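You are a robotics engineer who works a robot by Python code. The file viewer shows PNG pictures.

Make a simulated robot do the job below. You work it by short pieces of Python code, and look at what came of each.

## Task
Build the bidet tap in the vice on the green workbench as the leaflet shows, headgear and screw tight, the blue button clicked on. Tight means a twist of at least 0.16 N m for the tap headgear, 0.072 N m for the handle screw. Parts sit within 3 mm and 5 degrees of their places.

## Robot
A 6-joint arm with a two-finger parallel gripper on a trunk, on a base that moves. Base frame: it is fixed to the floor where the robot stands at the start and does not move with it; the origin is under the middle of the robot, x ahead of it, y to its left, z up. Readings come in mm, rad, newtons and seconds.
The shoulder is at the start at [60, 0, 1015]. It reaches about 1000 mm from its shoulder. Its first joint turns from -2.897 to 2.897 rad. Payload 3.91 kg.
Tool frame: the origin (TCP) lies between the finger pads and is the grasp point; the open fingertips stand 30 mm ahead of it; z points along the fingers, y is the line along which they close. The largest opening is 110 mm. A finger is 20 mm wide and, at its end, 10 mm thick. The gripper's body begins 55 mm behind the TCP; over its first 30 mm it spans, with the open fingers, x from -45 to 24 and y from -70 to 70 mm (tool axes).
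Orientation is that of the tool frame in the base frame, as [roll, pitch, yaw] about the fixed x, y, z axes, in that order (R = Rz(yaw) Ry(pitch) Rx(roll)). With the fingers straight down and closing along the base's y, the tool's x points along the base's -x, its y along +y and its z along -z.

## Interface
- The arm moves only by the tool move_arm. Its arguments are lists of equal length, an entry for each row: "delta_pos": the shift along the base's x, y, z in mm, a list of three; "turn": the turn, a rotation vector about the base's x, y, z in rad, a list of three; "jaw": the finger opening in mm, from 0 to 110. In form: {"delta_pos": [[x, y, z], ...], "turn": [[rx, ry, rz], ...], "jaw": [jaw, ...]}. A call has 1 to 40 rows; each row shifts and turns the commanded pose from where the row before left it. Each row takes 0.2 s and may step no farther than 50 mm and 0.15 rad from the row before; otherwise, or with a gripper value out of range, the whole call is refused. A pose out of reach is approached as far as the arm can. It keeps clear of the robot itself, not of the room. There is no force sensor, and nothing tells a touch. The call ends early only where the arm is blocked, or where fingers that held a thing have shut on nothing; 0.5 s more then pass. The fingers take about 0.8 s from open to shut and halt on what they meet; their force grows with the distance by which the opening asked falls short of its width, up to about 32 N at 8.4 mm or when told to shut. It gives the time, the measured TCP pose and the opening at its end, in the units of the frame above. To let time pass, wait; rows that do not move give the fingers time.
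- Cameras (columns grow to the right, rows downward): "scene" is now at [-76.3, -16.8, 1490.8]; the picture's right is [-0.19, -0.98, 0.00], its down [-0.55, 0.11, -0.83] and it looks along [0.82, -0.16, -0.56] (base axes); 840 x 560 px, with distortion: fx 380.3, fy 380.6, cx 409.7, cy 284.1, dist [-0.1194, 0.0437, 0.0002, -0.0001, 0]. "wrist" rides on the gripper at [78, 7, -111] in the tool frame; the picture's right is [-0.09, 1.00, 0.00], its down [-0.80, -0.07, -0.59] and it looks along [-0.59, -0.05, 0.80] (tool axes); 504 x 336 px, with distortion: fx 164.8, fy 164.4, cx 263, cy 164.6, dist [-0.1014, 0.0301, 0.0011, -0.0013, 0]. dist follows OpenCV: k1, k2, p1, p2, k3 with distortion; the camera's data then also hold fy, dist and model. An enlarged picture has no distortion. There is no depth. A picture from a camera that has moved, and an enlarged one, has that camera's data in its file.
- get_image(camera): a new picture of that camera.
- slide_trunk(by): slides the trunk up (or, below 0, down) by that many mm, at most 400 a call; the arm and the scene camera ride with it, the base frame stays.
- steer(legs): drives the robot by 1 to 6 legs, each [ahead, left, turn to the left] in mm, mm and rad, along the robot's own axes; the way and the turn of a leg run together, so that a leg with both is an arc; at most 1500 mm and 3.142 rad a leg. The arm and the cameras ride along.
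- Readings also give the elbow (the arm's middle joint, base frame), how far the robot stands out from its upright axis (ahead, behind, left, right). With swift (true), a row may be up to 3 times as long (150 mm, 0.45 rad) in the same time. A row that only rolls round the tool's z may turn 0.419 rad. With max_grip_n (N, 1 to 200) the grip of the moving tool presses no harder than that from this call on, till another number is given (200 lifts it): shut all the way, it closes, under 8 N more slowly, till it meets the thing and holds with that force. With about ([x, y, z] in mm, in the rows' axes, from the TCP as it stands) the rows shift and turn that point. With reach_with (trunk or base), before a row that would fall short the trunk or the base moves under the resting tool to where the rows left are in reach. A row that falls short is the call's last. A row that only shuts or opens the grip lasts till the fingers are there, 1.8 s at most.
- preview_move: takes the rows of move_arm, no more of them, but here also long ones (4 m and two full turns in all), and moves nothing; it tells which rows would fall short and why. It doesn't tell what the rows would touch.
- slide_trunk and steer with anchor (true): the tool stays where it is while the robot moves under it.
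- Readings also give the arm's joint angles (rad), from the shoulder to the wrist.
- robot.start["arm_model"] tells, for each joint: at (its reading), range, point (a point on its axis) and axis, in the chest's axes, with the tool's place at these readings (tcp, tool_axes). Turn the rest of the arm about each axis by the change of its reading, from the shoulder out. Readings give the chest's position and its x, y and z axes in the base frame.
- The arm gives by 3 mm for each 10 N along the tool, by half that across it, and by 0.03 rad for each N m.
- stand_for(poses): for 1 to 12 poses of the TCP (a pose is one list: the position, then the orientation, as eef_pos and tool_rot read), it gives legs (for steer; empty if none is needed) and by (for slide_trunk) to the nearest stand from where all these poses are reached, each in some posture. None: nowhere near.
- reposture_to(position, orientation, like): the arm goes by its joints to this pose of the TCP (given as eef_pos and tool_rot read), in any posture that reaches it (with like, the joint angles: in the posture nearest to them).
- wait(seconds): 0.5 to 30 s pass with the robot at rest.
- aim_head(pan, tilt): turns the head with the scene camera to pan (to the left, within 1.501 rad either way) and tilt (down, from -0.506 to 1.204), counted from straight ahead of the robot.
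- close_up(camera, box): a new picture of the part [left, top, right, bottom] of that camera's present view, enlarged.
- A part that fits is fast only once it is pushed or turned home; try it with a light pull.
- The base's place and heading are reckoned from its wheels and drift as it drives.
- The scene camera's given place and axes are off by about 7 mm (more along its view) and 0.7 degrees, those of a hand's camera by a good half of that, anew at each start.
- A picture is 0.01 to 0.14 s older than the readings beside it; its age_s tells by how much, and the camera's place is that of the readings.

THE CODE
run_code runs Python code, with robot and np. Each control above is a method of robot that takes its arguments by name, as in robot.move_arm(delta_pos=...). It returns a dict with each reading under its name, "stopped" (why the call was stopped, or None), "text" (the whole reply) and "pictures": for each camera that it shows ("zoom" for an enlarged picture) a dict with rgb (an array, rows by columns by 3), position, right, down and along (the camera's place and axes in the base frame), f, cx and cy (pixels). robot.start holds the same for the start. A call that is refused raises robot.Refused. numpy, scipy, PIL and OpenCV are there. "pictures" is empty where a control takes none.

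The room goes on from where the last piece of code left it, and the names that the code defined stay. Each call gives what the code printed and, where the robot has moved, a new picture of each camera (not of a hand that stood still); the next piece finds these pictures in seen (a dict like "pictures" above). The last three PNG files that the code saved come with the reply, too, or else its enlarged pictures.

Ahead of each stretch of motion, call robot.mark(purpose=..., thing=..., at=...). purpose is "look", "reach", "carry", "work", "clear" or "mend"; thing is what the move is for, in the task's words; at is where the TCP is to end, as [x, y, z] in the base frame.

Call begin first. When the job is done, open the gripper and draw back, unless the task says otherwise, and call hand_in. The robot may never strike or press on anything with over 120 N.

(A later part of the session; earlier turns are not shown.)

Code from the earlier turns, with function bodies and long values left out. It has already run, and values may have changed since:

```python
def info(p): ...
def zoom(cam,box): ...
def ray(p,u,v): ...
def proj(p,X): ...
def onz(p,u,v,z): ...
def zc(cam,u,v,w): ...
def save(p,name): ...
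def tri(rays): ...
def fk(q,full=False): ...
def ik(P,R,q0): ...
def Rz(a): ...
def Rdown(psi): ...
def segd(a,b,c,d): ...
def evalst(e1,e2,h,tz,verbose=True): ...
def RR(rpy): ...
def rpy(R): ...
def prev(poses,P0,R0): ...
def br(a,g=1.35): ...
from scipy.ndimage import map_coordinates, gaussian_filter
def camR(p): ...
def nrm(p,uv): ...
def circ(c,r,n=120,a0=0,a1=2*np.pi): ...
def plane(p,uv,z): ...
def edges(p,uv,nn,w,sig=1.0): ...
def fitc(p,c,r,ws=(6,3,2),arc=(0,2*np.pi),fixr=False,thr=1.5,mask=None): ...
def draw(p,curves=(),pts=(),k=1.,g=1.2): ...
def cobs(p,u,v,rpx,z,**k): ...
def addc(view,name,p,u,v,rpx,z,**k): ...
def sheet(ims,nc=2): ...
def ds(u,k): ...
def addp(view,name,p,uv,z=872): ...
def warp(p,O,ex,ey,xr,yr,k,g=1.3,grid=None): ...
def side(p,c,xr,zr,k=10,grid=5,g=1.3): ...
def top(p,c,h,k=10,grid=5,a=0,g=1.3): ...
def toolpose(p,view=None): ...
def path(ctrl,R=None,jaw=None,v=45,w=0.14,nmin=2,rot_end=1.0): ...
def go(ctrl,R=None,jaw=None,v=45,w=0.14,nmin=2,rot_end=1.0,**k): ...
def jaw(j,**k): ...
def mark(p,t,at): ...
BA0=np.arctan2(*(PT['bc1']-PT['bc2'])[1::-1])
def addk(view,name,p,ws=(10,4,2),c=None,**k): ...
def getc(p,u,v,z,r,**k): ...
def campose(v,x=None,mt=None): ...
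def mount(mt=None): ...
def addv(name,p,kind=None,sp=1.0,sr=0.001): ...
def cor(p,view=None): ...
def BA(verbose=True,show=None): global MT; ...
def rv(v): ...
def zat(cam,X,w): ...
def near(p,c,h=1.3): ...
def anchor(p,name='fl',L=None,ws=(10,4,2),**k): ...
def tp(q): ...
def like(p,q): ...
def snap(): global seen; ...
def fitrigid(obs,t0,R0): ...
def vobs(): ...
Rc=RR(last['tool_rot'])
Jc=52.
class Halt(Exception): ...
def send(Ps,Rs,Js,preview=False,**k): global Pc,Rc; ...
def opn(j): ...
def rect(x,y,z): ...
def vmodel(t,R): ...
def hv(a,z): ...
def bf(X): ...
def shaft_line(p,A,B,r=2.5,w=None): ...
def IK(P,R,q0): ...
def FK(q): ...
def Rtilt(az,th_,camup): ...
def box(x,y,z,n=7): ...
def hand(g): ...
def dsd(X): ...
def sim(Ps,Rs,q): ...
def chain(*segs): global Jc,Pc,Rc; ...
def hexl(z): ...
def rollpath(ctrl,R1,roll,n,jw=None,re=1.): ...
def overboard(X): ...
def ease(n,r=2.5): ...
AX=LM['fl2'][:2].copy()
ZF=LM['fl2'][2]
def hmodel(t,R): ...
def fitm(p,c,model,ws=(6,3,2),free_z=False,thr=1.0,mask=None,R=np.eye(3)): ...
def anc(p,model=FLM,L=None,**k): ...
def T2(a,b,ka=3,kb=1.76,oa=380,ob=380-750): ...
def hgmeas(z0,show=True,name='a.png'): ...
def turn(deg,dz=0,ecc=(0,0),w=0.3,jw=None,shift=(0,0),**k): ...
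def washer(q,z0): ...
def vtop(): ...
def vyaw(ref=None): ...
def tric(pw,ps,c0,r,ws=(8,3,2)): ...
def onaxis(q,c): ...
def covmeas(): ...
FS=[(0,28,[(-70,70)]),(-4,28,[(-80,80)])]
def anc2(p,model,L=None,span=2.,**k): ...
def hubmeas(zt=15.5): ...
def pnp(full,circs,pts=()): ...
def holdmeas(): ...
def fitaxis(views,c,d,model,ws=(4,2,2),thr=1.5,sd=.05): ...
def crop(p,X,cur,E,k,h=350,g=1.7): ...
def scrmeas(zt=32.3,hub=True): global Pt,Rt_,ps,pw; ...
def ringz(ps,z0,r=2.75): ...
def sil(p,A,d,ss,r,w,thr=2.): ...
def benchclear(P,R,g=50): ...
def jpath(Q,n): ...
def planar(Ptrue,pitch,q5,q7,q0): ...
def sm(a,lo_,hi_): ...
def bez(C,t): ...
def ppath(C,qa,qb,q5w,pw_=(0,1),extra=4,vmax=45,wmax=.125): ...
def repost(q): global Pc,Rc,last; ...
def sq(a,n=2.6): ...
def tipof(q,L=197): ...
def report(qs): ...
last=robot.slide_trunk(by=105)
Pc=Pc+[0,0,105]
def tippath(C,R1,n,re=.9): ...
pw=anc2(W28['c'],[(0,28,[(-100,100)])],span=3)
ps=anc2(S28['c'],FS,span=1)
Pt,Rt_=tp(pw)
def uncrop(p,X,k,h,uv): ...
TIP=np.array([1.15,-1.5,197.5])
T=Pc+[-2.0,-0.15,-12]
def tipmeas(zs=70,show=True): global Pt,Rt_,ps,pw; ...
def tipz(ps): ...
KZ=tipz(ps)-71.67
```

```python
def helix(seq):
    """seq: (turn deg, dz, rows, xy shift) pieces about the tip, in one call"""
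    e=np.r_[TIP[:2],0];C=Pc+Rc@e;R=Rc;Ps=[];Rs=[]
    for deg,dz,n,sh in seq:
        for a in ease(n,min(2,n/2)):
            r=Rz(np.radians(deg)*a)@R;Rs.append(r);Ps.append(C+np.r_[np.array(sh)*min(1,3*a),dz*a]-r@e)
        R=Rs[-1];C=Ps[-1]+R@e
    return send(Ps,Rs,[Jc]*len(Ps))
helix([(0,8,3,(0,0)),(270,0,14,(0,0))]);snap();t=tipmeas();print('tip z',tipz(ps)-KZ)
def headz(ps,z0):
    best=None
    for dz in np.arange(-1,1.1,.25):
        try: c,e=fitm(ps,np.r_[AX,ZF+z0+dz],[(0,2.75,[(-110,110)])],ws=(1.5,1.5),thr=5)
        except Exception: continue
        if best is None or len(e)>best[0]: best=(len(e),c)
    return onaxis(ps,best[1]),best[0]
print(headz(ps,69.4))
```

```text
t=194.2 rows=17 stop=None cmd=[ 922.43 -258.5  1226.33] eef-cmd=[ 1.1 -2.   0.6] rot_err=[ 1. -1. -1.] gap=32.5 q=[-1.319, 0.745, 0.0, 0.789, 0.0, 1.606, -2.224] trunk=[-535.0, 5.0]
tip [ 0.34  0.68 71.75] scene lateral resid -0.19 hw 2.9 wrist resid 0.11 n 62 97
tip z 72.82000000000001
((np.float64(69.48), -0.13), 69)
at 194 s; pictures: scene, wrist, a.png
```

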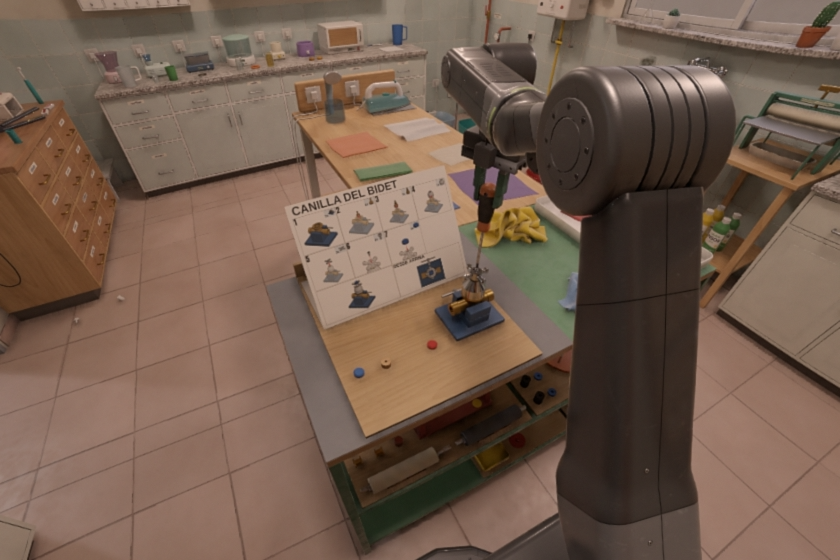

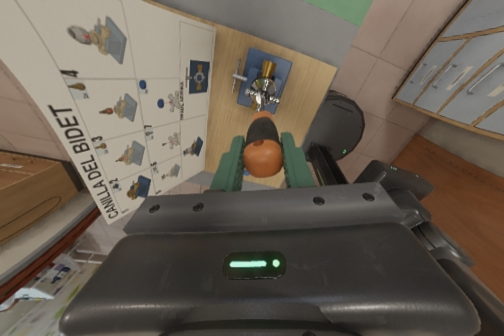

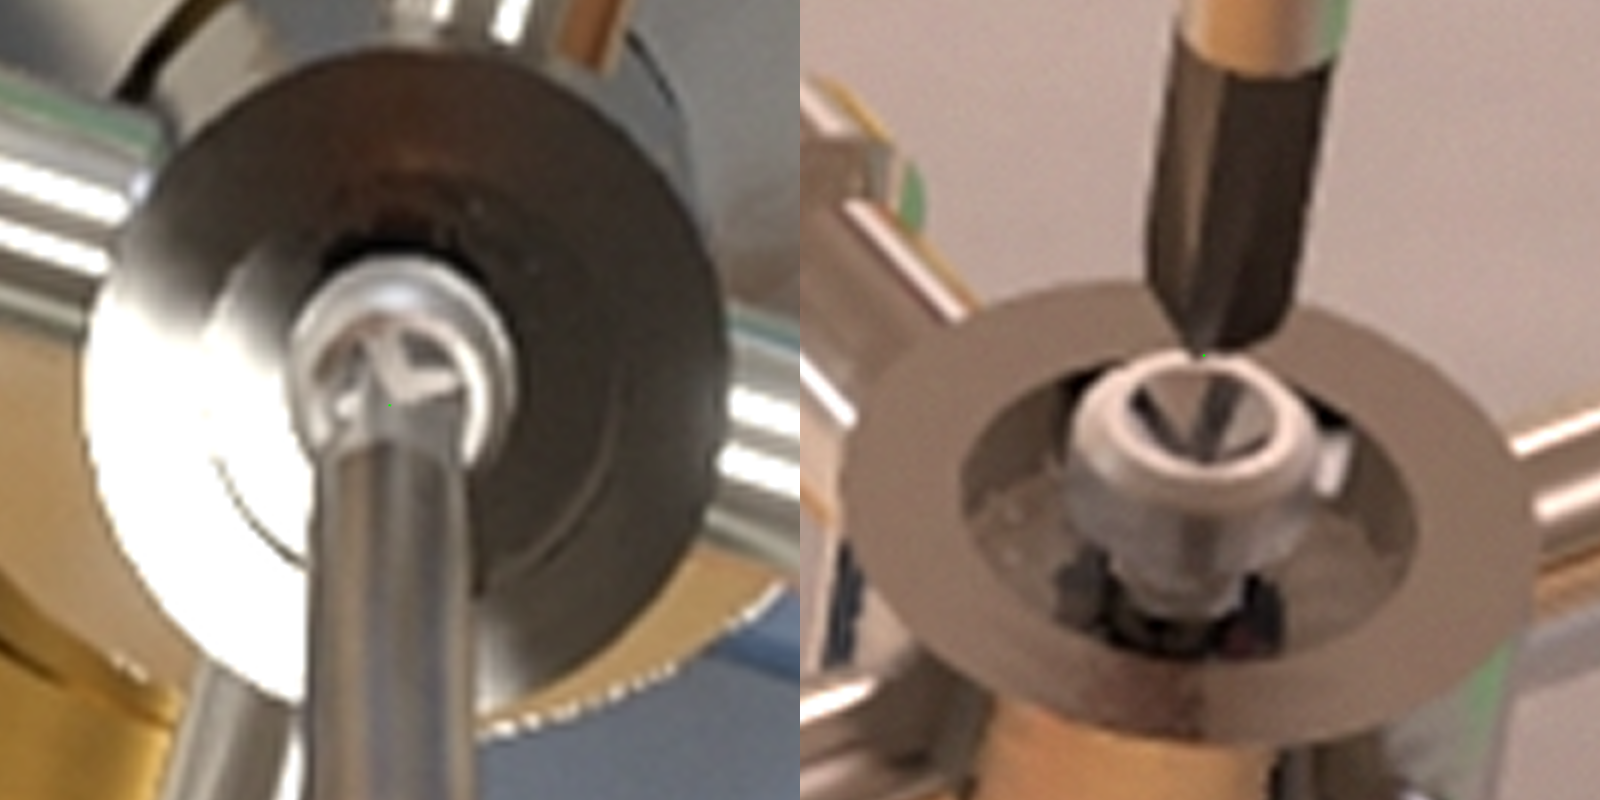

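```python
import inspect
snap();t=tipmeas();print(t,tipz(ps)-KZ,headz(ps,69.4))
o=np.r_[AX,ZF]
save(sheet([top(pw,o+[0,0,69.4],10,30,grid=None),top(ps,o+[0,0,69.4],10,30,grid=None,g=1.7)]),'b.png')
```

```text
tip [ 0.34  0.68 71.75] scene lateral resid -0.19 hw 2.9 wrist resid 0.11 n 62 97
[ 0.42182963  0.55510593 71.75075417] 72.82000000000001 ((np.float64(69.47), -0.13), 70)
at 194 s; pictures: a.png, b.png
```

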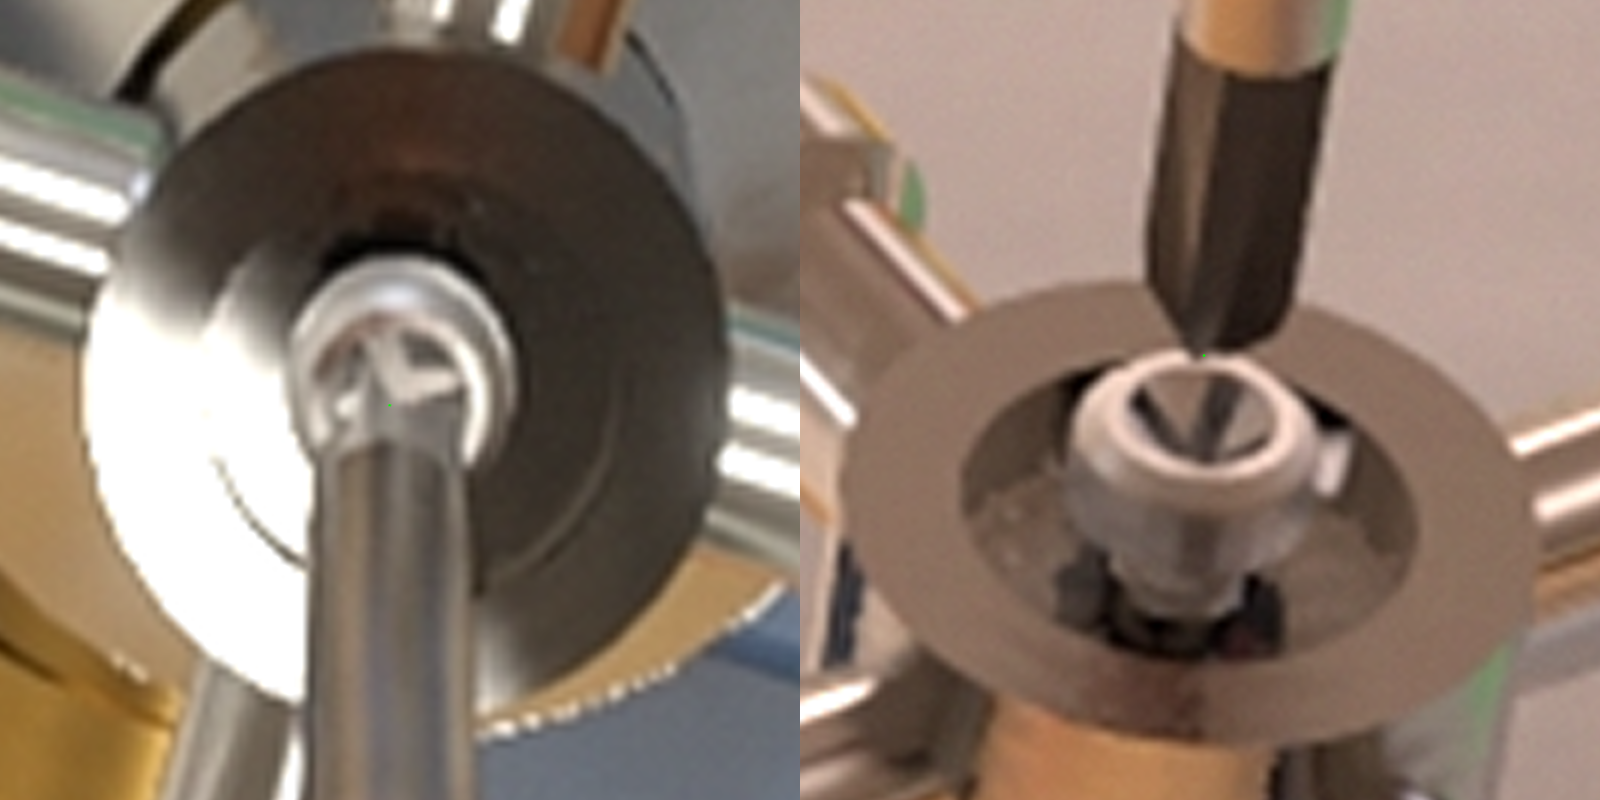

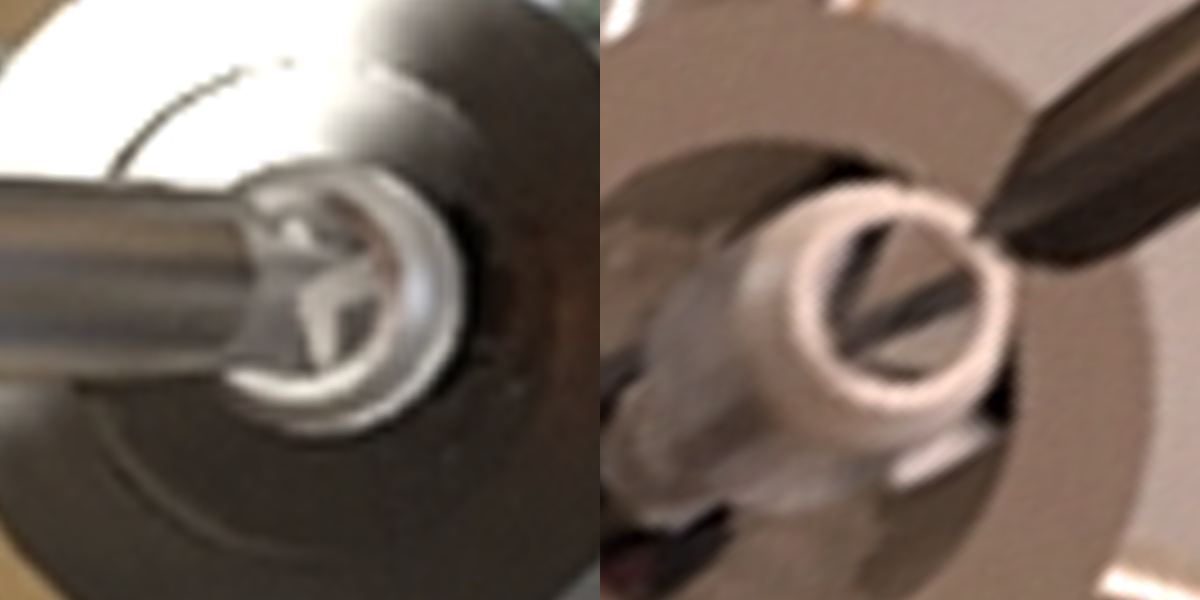

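```python
mark('work','handle screw',Pc+[0,0,-8.6])
r=helix([(0,-8,5,(0,-0.3)),(-270,-0.6,18,(0,0))])
print(last['text'][:200])
snap();t=tipmeas();print(t,tipz(ps)-KZ,Pc)
```

```text
t=199.2 rows=23 stop=None cmd=[ 925.04 -258.25 1217.73] eef-cmd=[ 0.8 -1.6  4.2] rot_err=[-3. -1. -3.] gap=32.5 q=[-1.318, 0.754, 0.0, 0.789, -0.002, 1.597, 2.489] trunk=[-535.0, 5.0]
time_s: 199.2
eef_pos: [925.8, -259.8, 1221.9]
tool_rot: [3.141, 0.003, 1.646]
finger_gap: 32.5
joint angles: [-1.318, 0.754, 0.0, 0.789, -0.002, 1.597, 2.489]
elbow: [673.1, -530.0, 1468.8]
joints al
tip [ 0.01  0.14 66.9 ] scene lateral resid -0.26 hw 2.93 wrist resid 1.02 n 59 96
[ 0.1253044  -0.03148528 66.90151414] 66.27000000000001 [ 925.04219577 -258.24560179 1217.73119519]
at 199 s; pictures: scene, wrist, a.png
```

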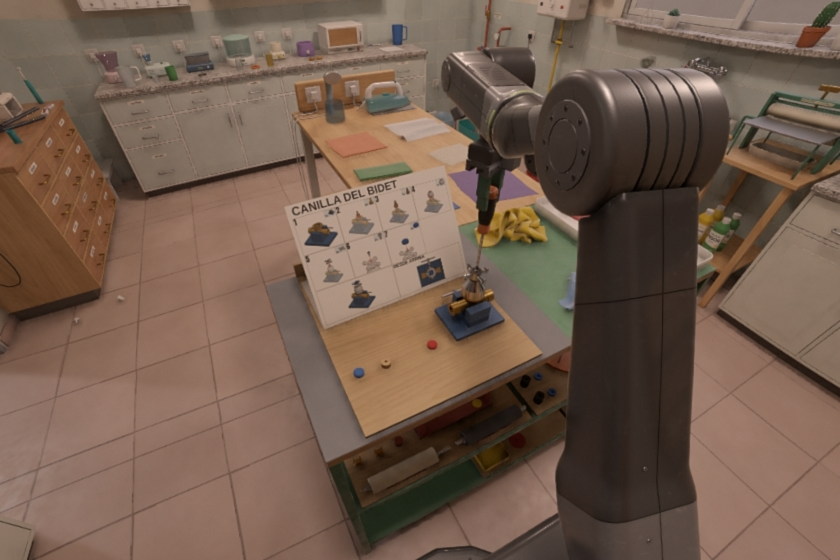

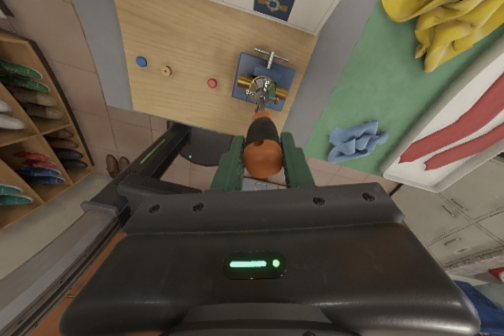

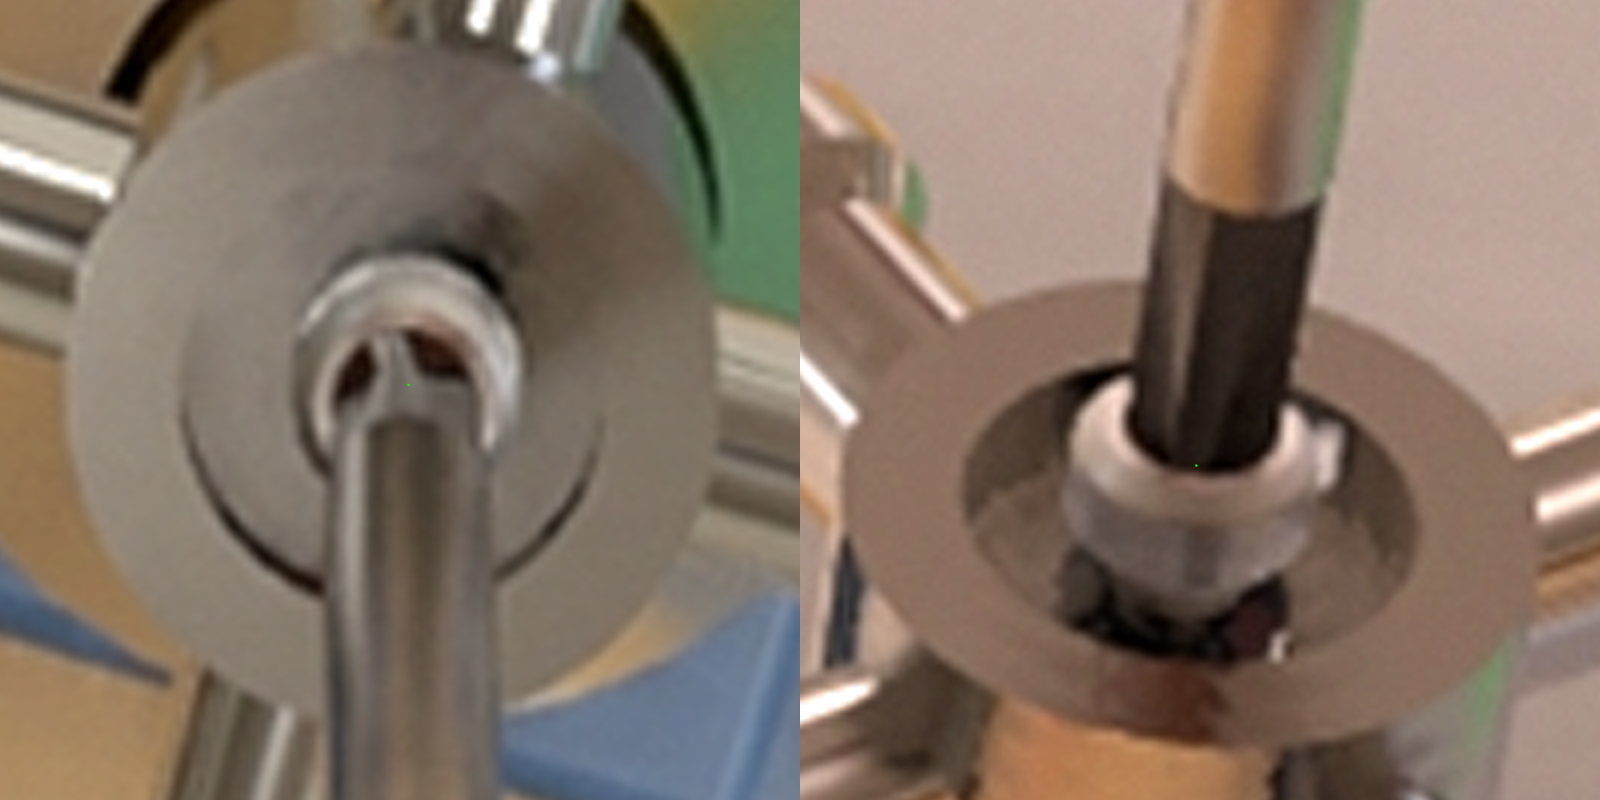

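```python
LOGS=[(2,66.27,1221.9)]
def stroke(n,dz=-0.6):
    mark('work','handle screw',Pc+[0,0,dz])
    helix([(0,8,3,(0,0)),(270,0,14,(0,0)),(0,-8,4,(0,0)),(-270,dz,18,(0,0))])
    snap();t=tipmeas();LOGS.append((n,round(tipz(ps)-KZ,2),last['eef_pos'][2]));print(LOGS)
stroke(3,-0.5)
```

```text
t=207.4 rows=39 stop=None cmd=[ 925.04 -258.25 1217.23] eef-cmd=[ 1.5 -0.8  3.7] rot_err=[ 3. -2. -2.] gap=32.5 q=[-1.316, 0.75, 0.0, 0.796, 0.0, 1.59, 2.489] trunk=[-535.0, 5.0]
tip [-0.07  0.1  65.44] scene lateral resid -0.15 hw 2.9 wrist resid 0.59 n 60 98
[(2, 66.27, 1221.9), (3, np.float64(65.57), 1220.9)]
at 207 s; pictures: scene, wrist, a.png
```

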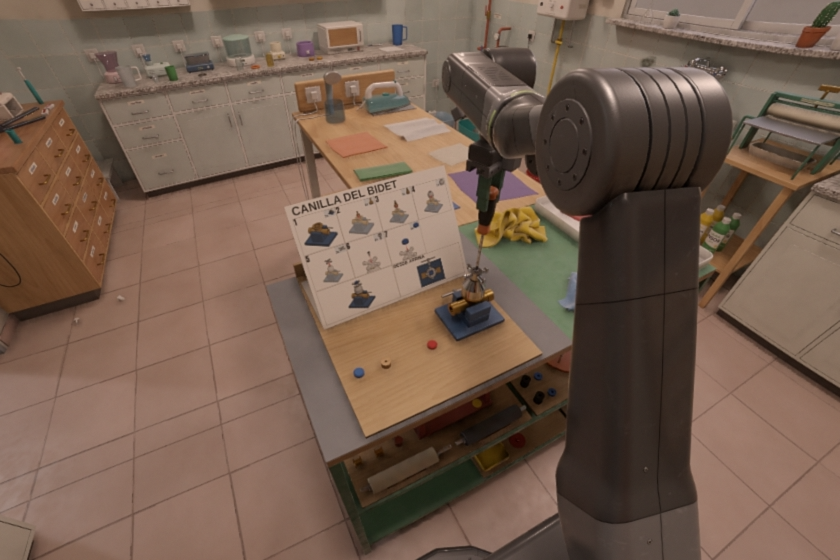

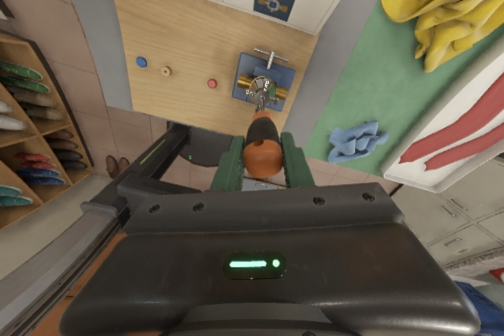

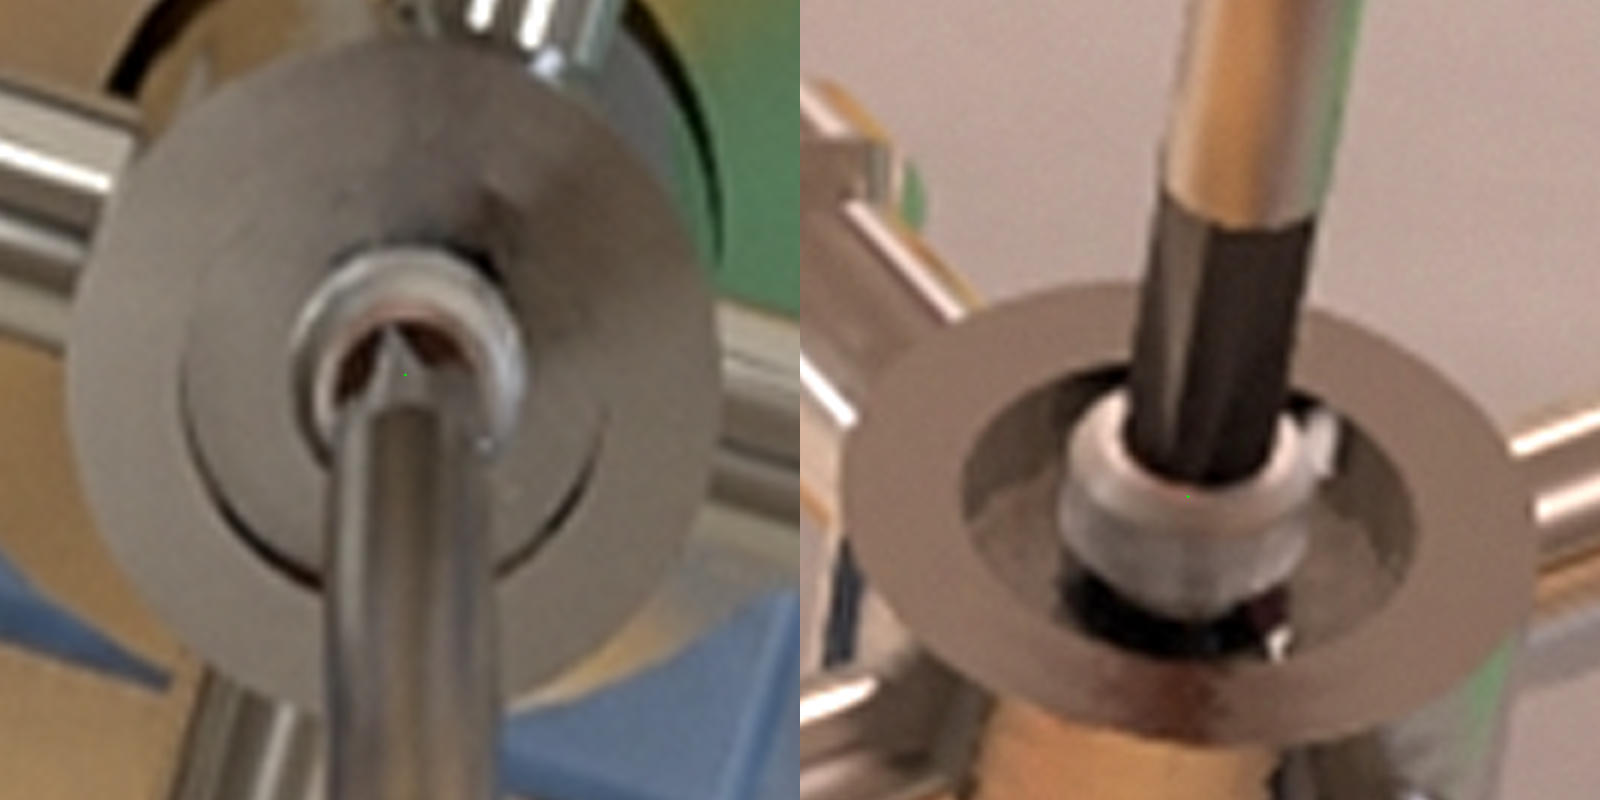

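```python
stroke(4,-0.55)
```

```text
t=215.6 rows=39 stop=None cmd=[ 925.04 -258.25 1216.68] eef-cmd=[ 1.  -0.2  2.8] rot_err=[-2. -3. -4.] gap=32.5 q=[-1.318, 0.754, 0.0, 0.794, -0.002, 1.593, 2.489] trunk=[-535.0, 5.0]
tip [-0.36 -0.01 64.9 ] scene lateral resid -0.23 hw 2.9 wrist resid 0.78 n 58 98
[(2, 66.27, 1221.9), (3, np.float64(65.57), 1220.9), (4, np.float64(65.07), 1219.5)]
at 216 s; pictures: scene, wrist, a.png
```

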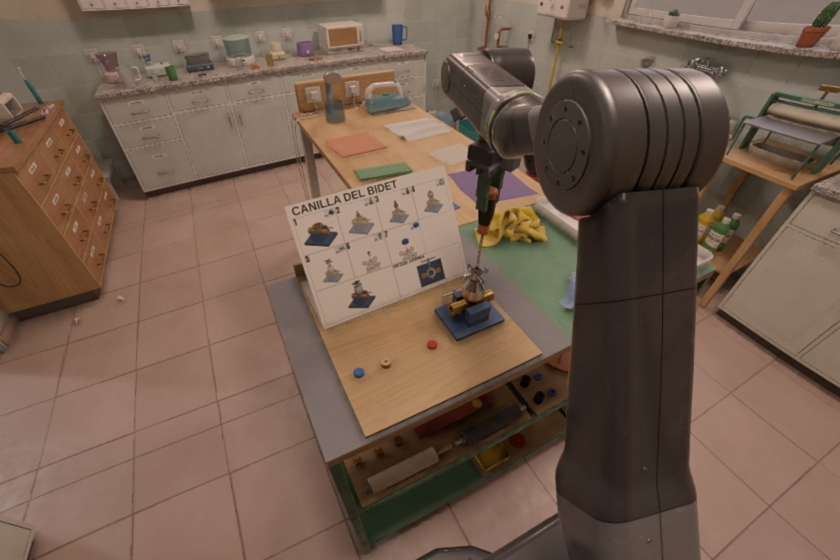

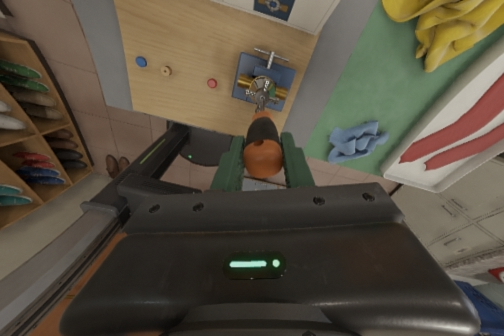

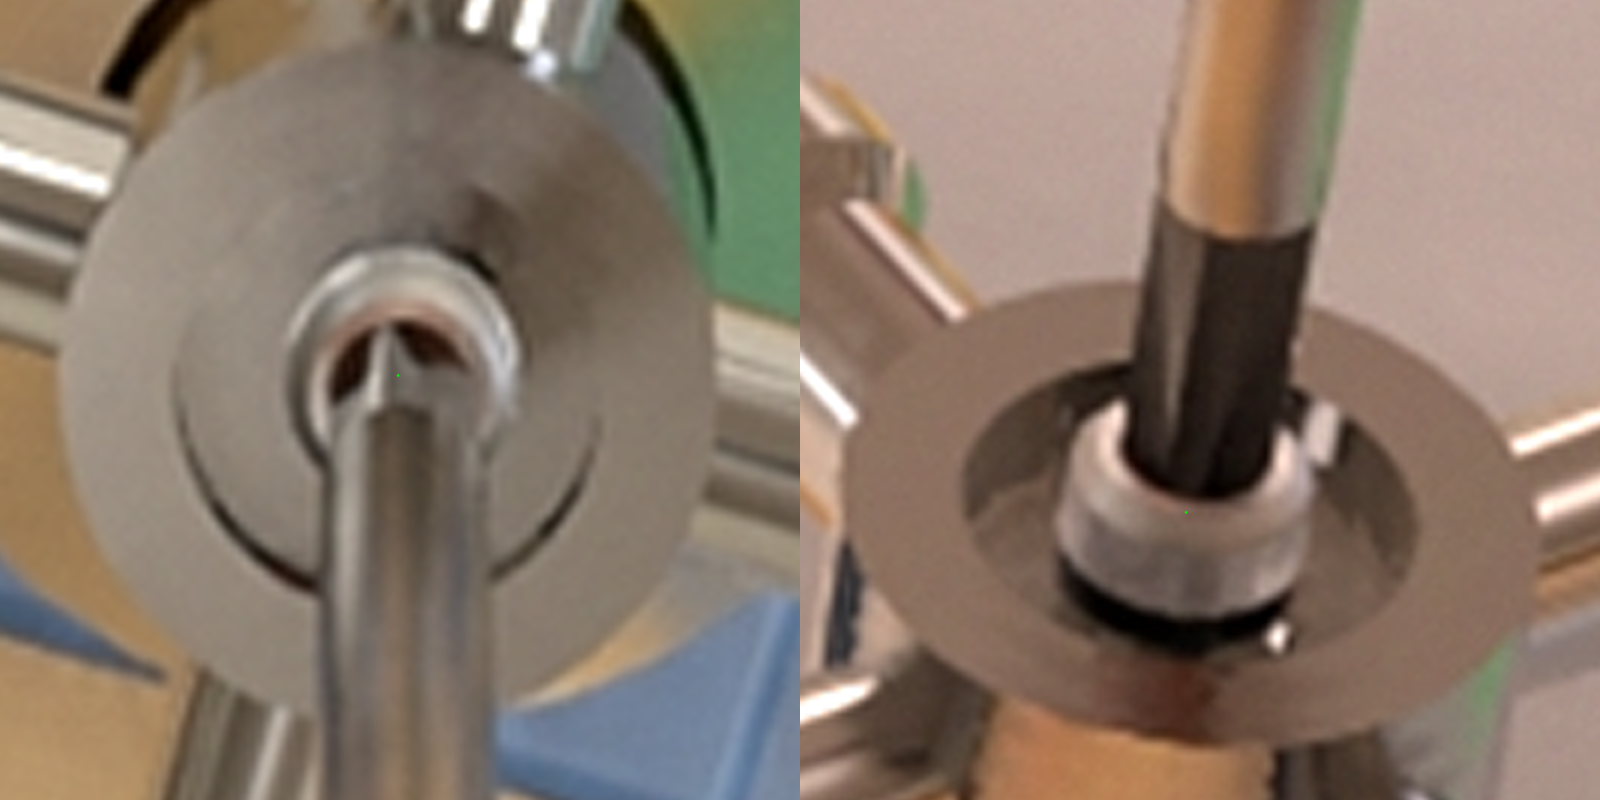

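```python
PS4=ps
stroke(5,-0.7)
o=np.r_[AX,ZF]
save(sheet([crop(PS4,o+[0,0,65],[],[],10,400,1.7),crop(ps,o+[0,0,65],[],[],10,400,1.7)]),'b.png')
```

```text
t=223.8 rows=39 stop=None cmd=[ 925.04 -258.25 1215.98] eef-cmd=[ 1.2 -0.3  3. ] rot_err=[-2.  0.  2.] gap=32.5 q=[-1.318, 0.754, 0.0, 0.796, 0.0, 1.592, 2.484] trunk=[-535.0, 5.0]
tip [-0.42  0.04 65.12] scene lateral resid -0.29 hw 2.92 wrist resid 0.82 n 60 98
[(2, 66.27, 1221.9), (3, np.float64(65.57), 1220.9), (4, np.float64(65.07), 1219.5), (5, np.float64(64.52), 1219.0)]
at 224 s; pictures: scene, wrist, a.png, b.png
```

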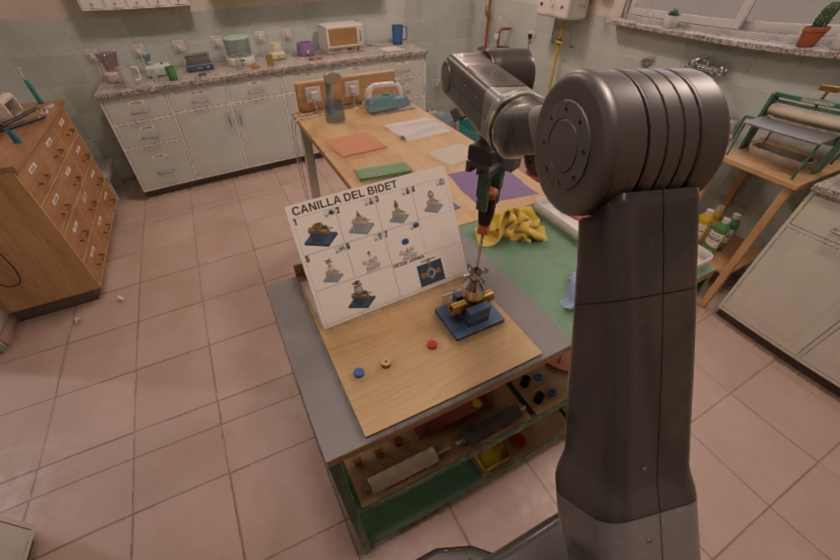

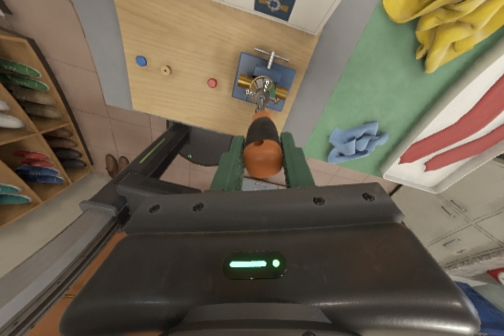

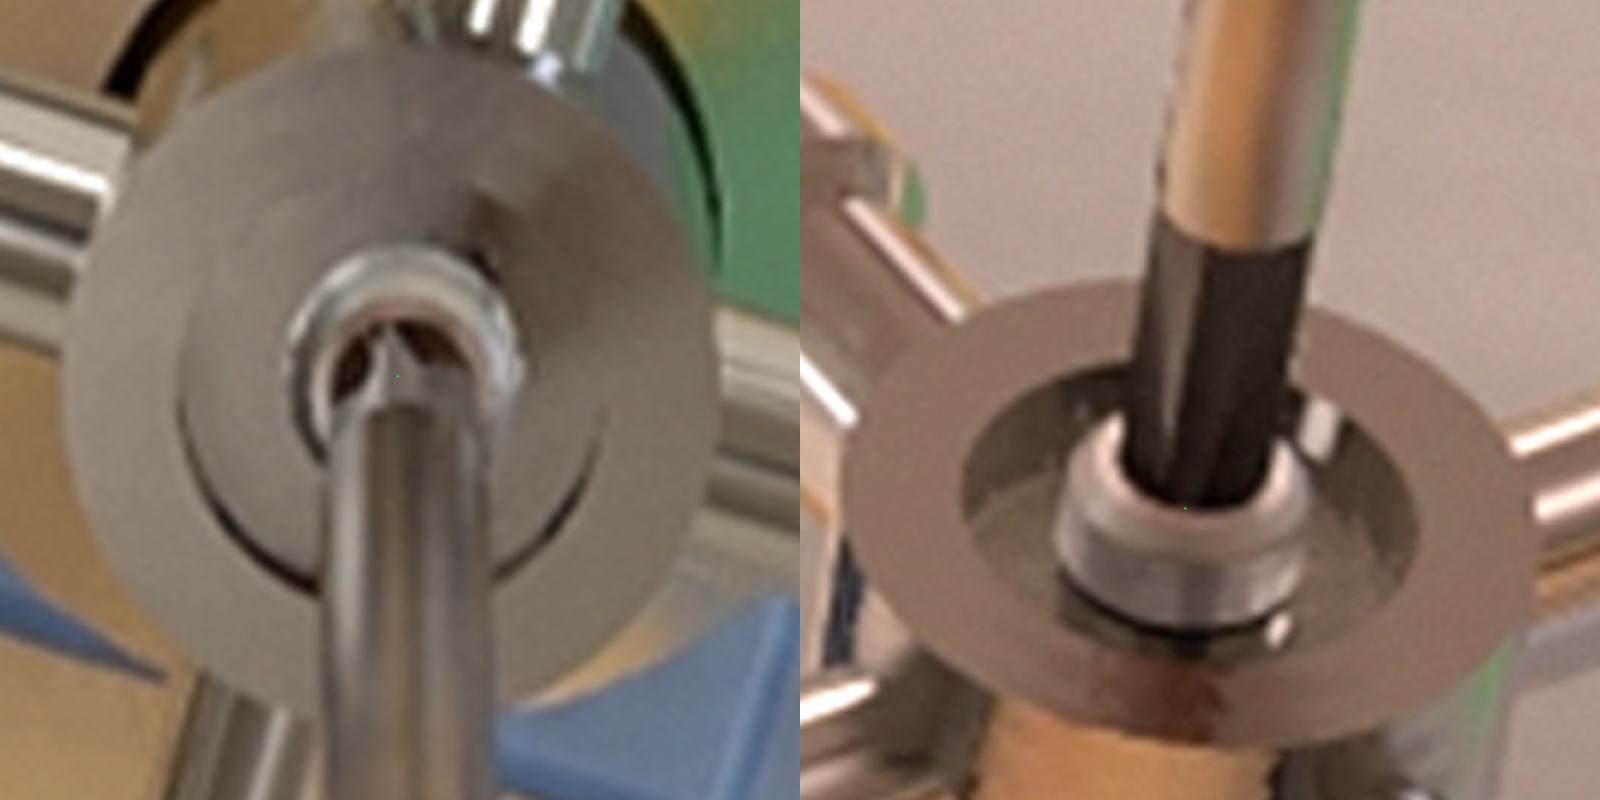

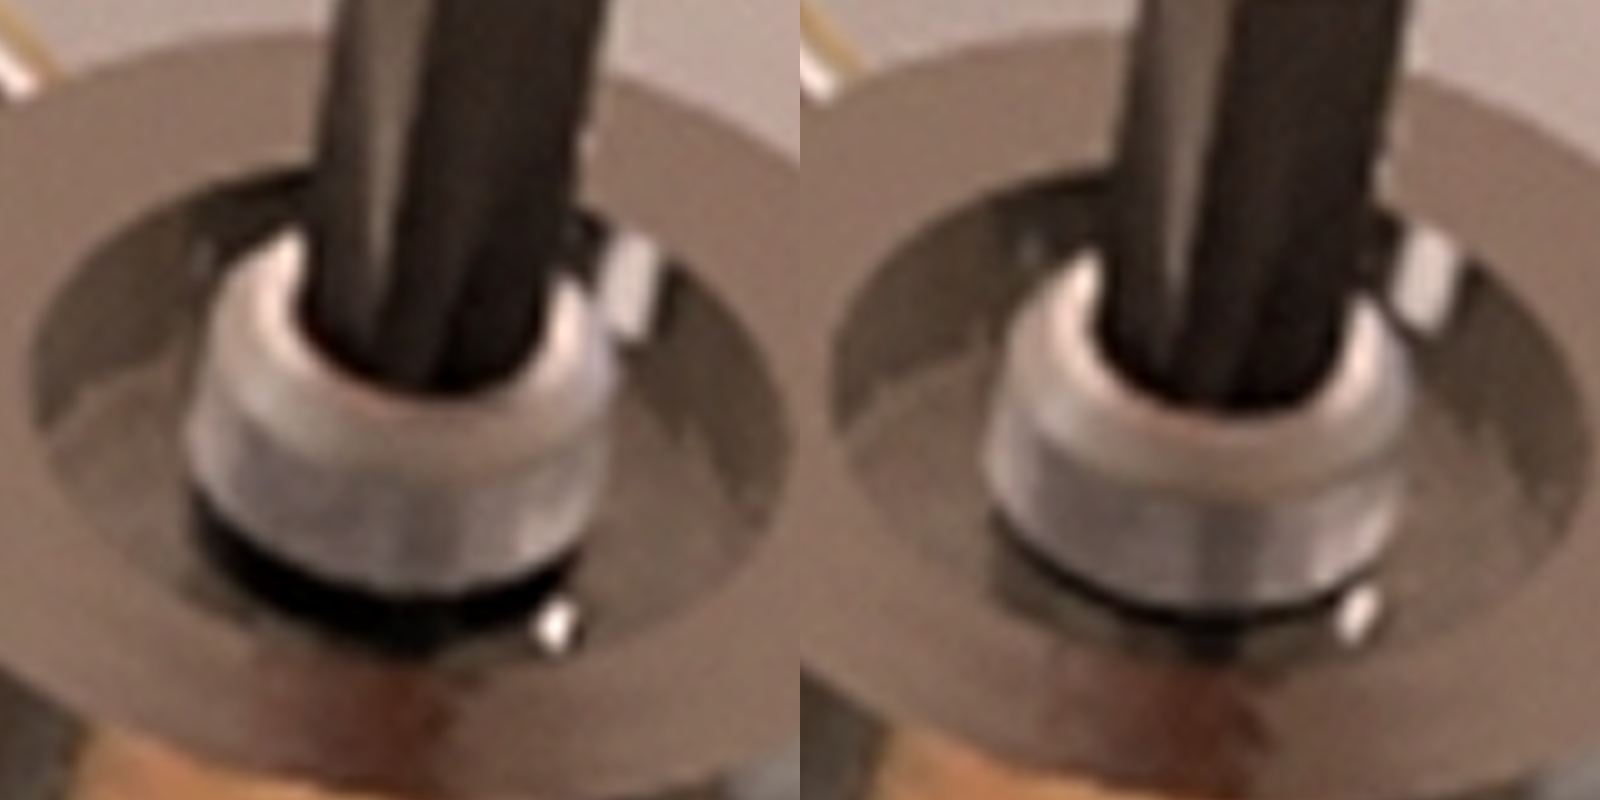

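```python
PS5=ps;PW5=pw;W5=seen['wrist'];HW5=zc('wrist',263,150,90);SD5=zc('scene',485,205,120)
print(last['text'])
mark('work','handle screw',Pc+[0,0,-0.8])
helix([(-20,-0.8,4,(0,0))])
snap();t=tipmeas();print(tipz(ps)-KZ)
HW6=zc('wrist',263,150,90)
save(sheet([crop(PS5,o+[0,0,65],[],[],10,400,1.7),crop(ps,o+[0,0,65],[],[],10,400,1.7)]),'b.png')
save(sheet([HW5['rgb'],HW6['rgb']]),'c.png')
```

```text
time_s: 223.8
eef_pos: [926.2, -258.5, 1219.0]
tool_rot: [-3.141, 0.002, 1.651]
finger_gap: 32.5
joint angles: [-1.318, 0.754, 0.0, 0.796, 0.0, 1.592, 2.484]
elbow: [673.6, -532.0, 1466.7]
joints allow a turn about the tool's z of: [0.524, -5.411]
trunk travel left (down, up): [-535.0, 5.0]
robot x, y, heading: [476.3, -722.7, -0.323]
stands out: [339.0, 280.0, 686.0, 280.0]
chest position: [476.4, -723.4, 1119.9]
chest axes: [[0.9481, -0.318, -0.0002], [0.318, 0.9481, -0.0022], [0.0008, 0.002, 1.0]]
head pan, tilt: [1.121, 0.75]
t=225.3 rows=4 stop=None cmd=[ 924.59 -258.73 1215.18] eef-cmd=[ 1.2 -2.3  4.8] rot_err=[1. 2. 2.] gap=32.5 q=[-1.316, 0.75, 0.0, 0.801, 0.003, 1.588, 2.834] trunk=[-535.0, 5.0]
tip [-0.53  0.22 64.88] scene lateral resid -0.86 hw 2.08 wrist resid 0.42 n 62 98
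64.32000000000001
at 225 s; pictures: scene, wrist, a.png, b.png, c.png
```

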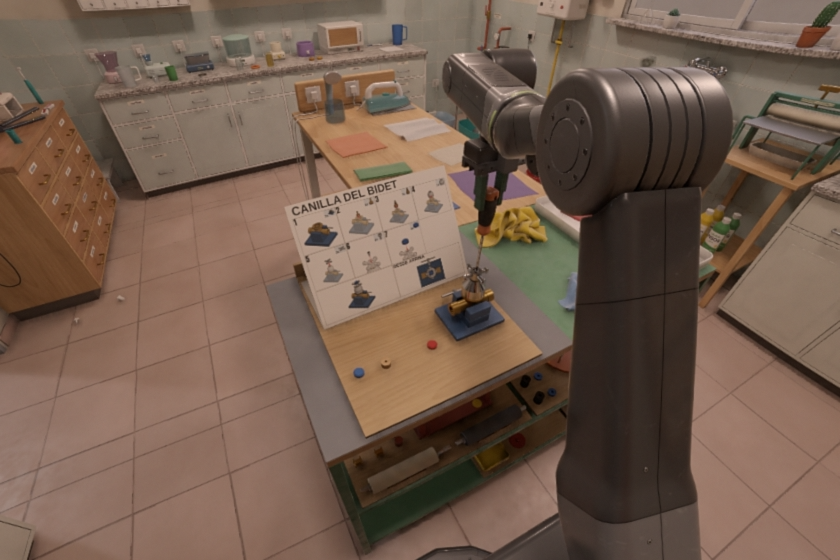

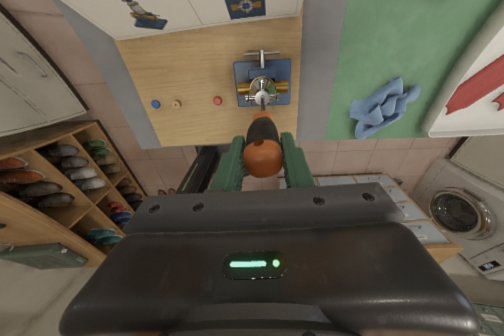

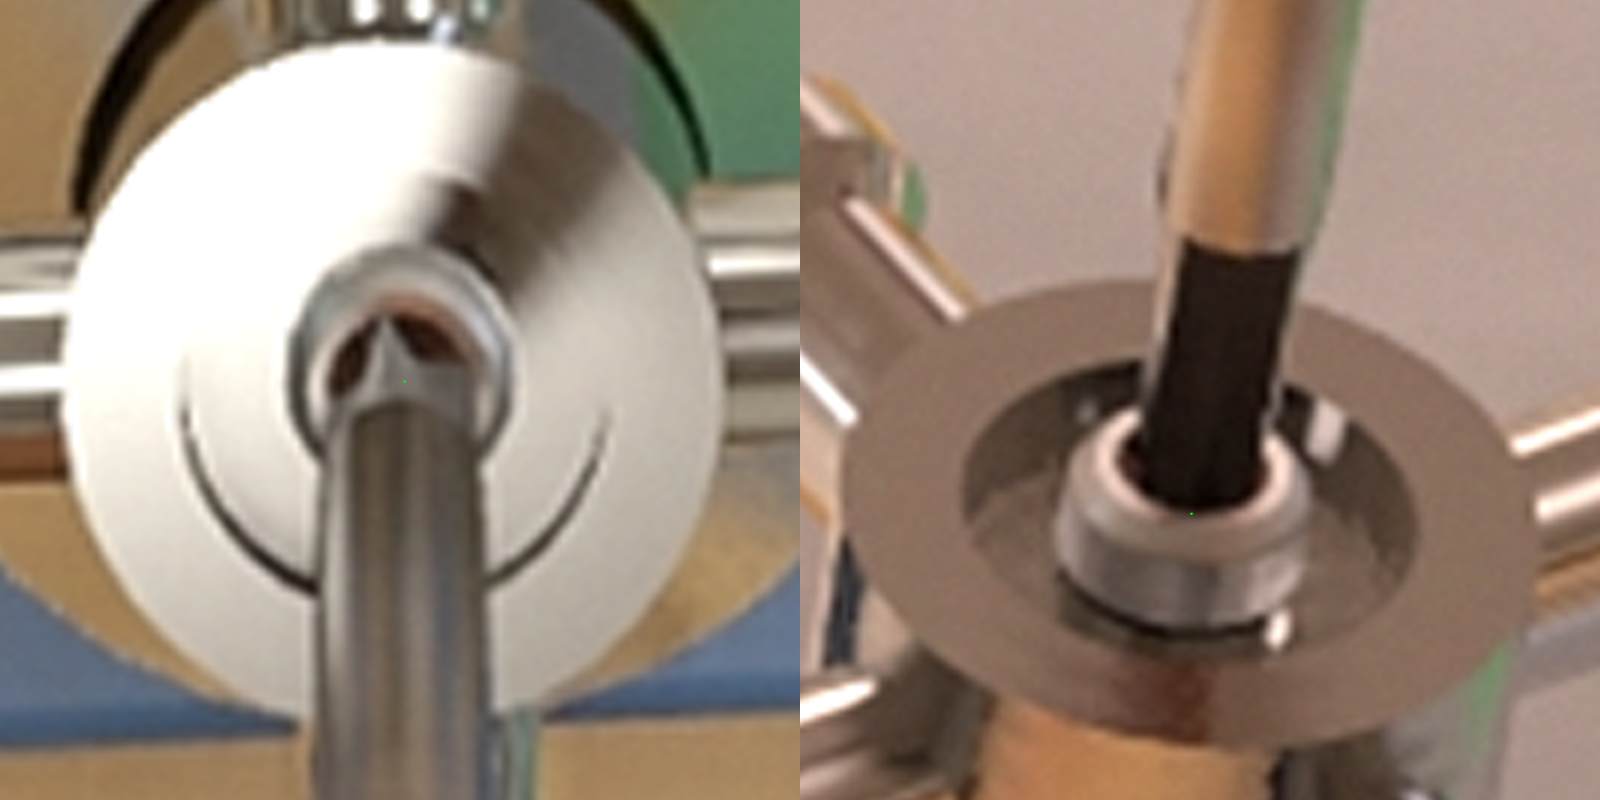

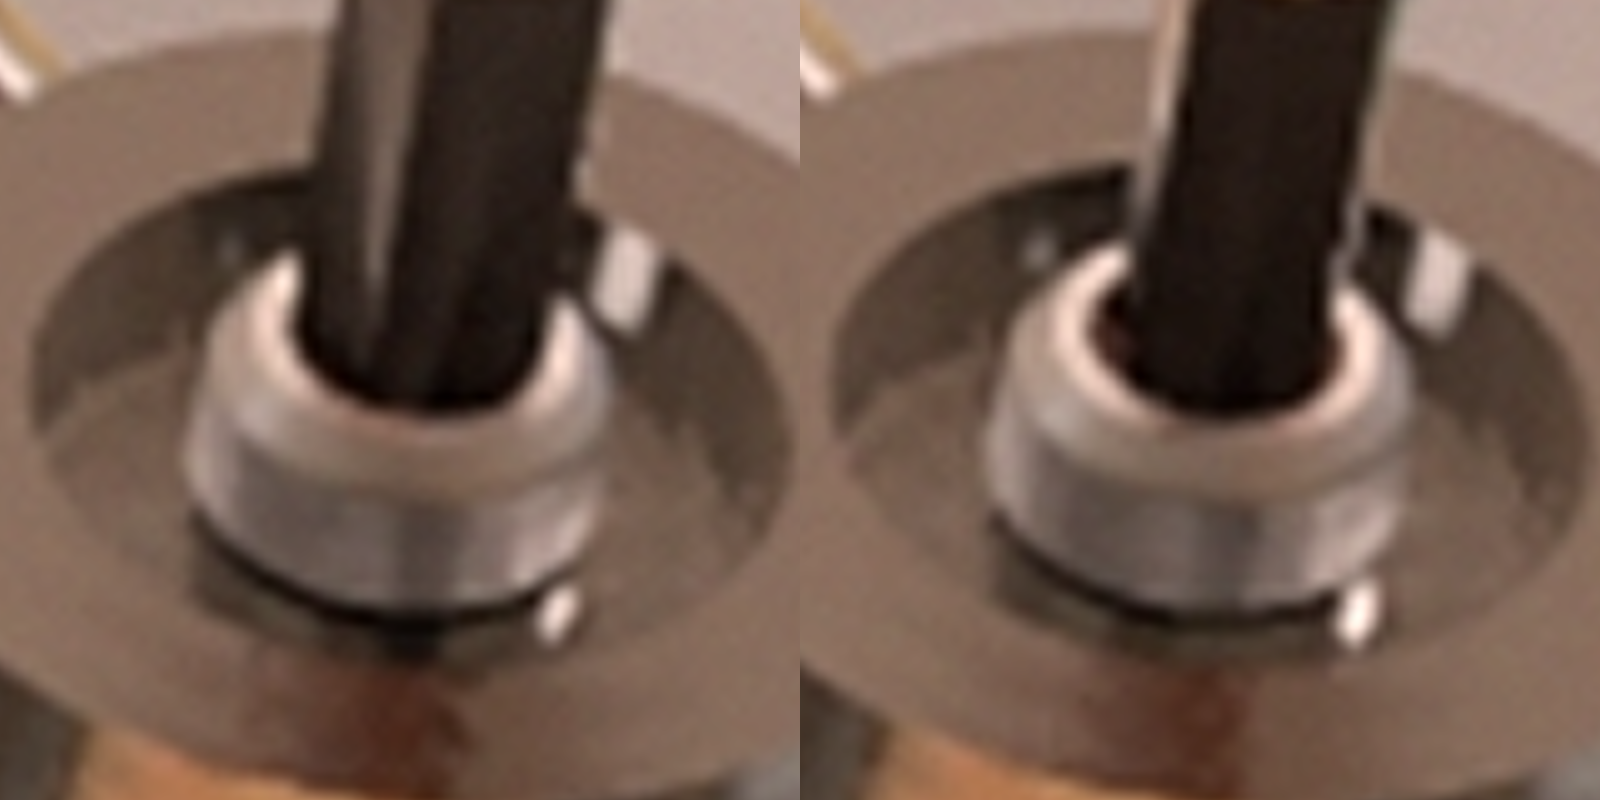

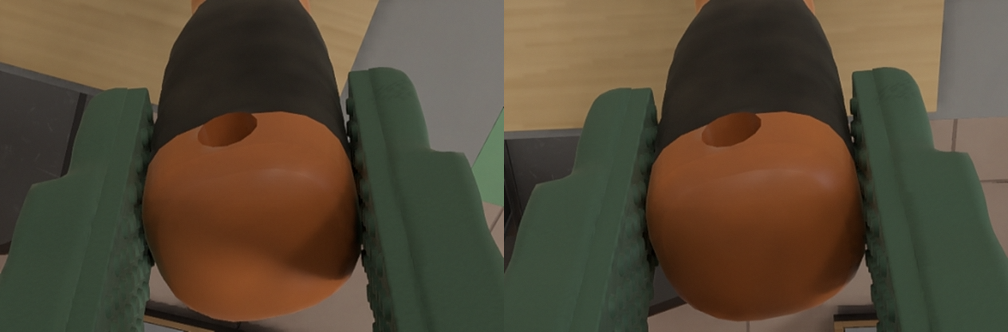

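```python
PS6=ps
mark('work','handle screw',Pc+[0,0,-0.2])
helix([(0,9,3,(0,0)),(270,0,14,(0,0)),(0,-9,4,(0,0)),(-70,-0.15,7,(0,0))])
def chk():
    global HWn,PSprev
    PSprev=ps
    snap();t=tipmeas(show=False);print('tipz',round(tipz(ps)-KZ,2))
    HWn=zc('wrist',263,150,90)
    save(sheet([crop(PSprev,o+[0,0,65],[],[],10,400,1.7),crop(ps,o+[0,0,65],[],[],10,400,1.7)]),'b.png')
    save(sheet([HW6['rgb'],HWn['rgb']]),'c.png')
    save(sheet([top(pw,o+[0,0,67],6,50,grid=None),top(pw,o+[0,0,58],40,7.5,grid=10,a=BA0)]),'a.png')
chk()
```

```text
t=231.2 rows=28 stop=None cmd=[ 921.87 -256.19 1215.03] eef-cmd=[ 0.2 -1.1  2.9] rot_err=[ 1. -3.  1.] gap=32.5 q=[-1.325, 0.75, 0.0, 0.801, -0.002, 1.587, -0.648] trunk=[-535.0, 5.0]
tip [ 0.55  0.09 63.52] scene lateral resid -0.58 hw 2.15 wrist resid 0.15 n 64 98
tipz 64.17
at 231 s; pictures: scene, wrist, b.png, c.png, a.png
```

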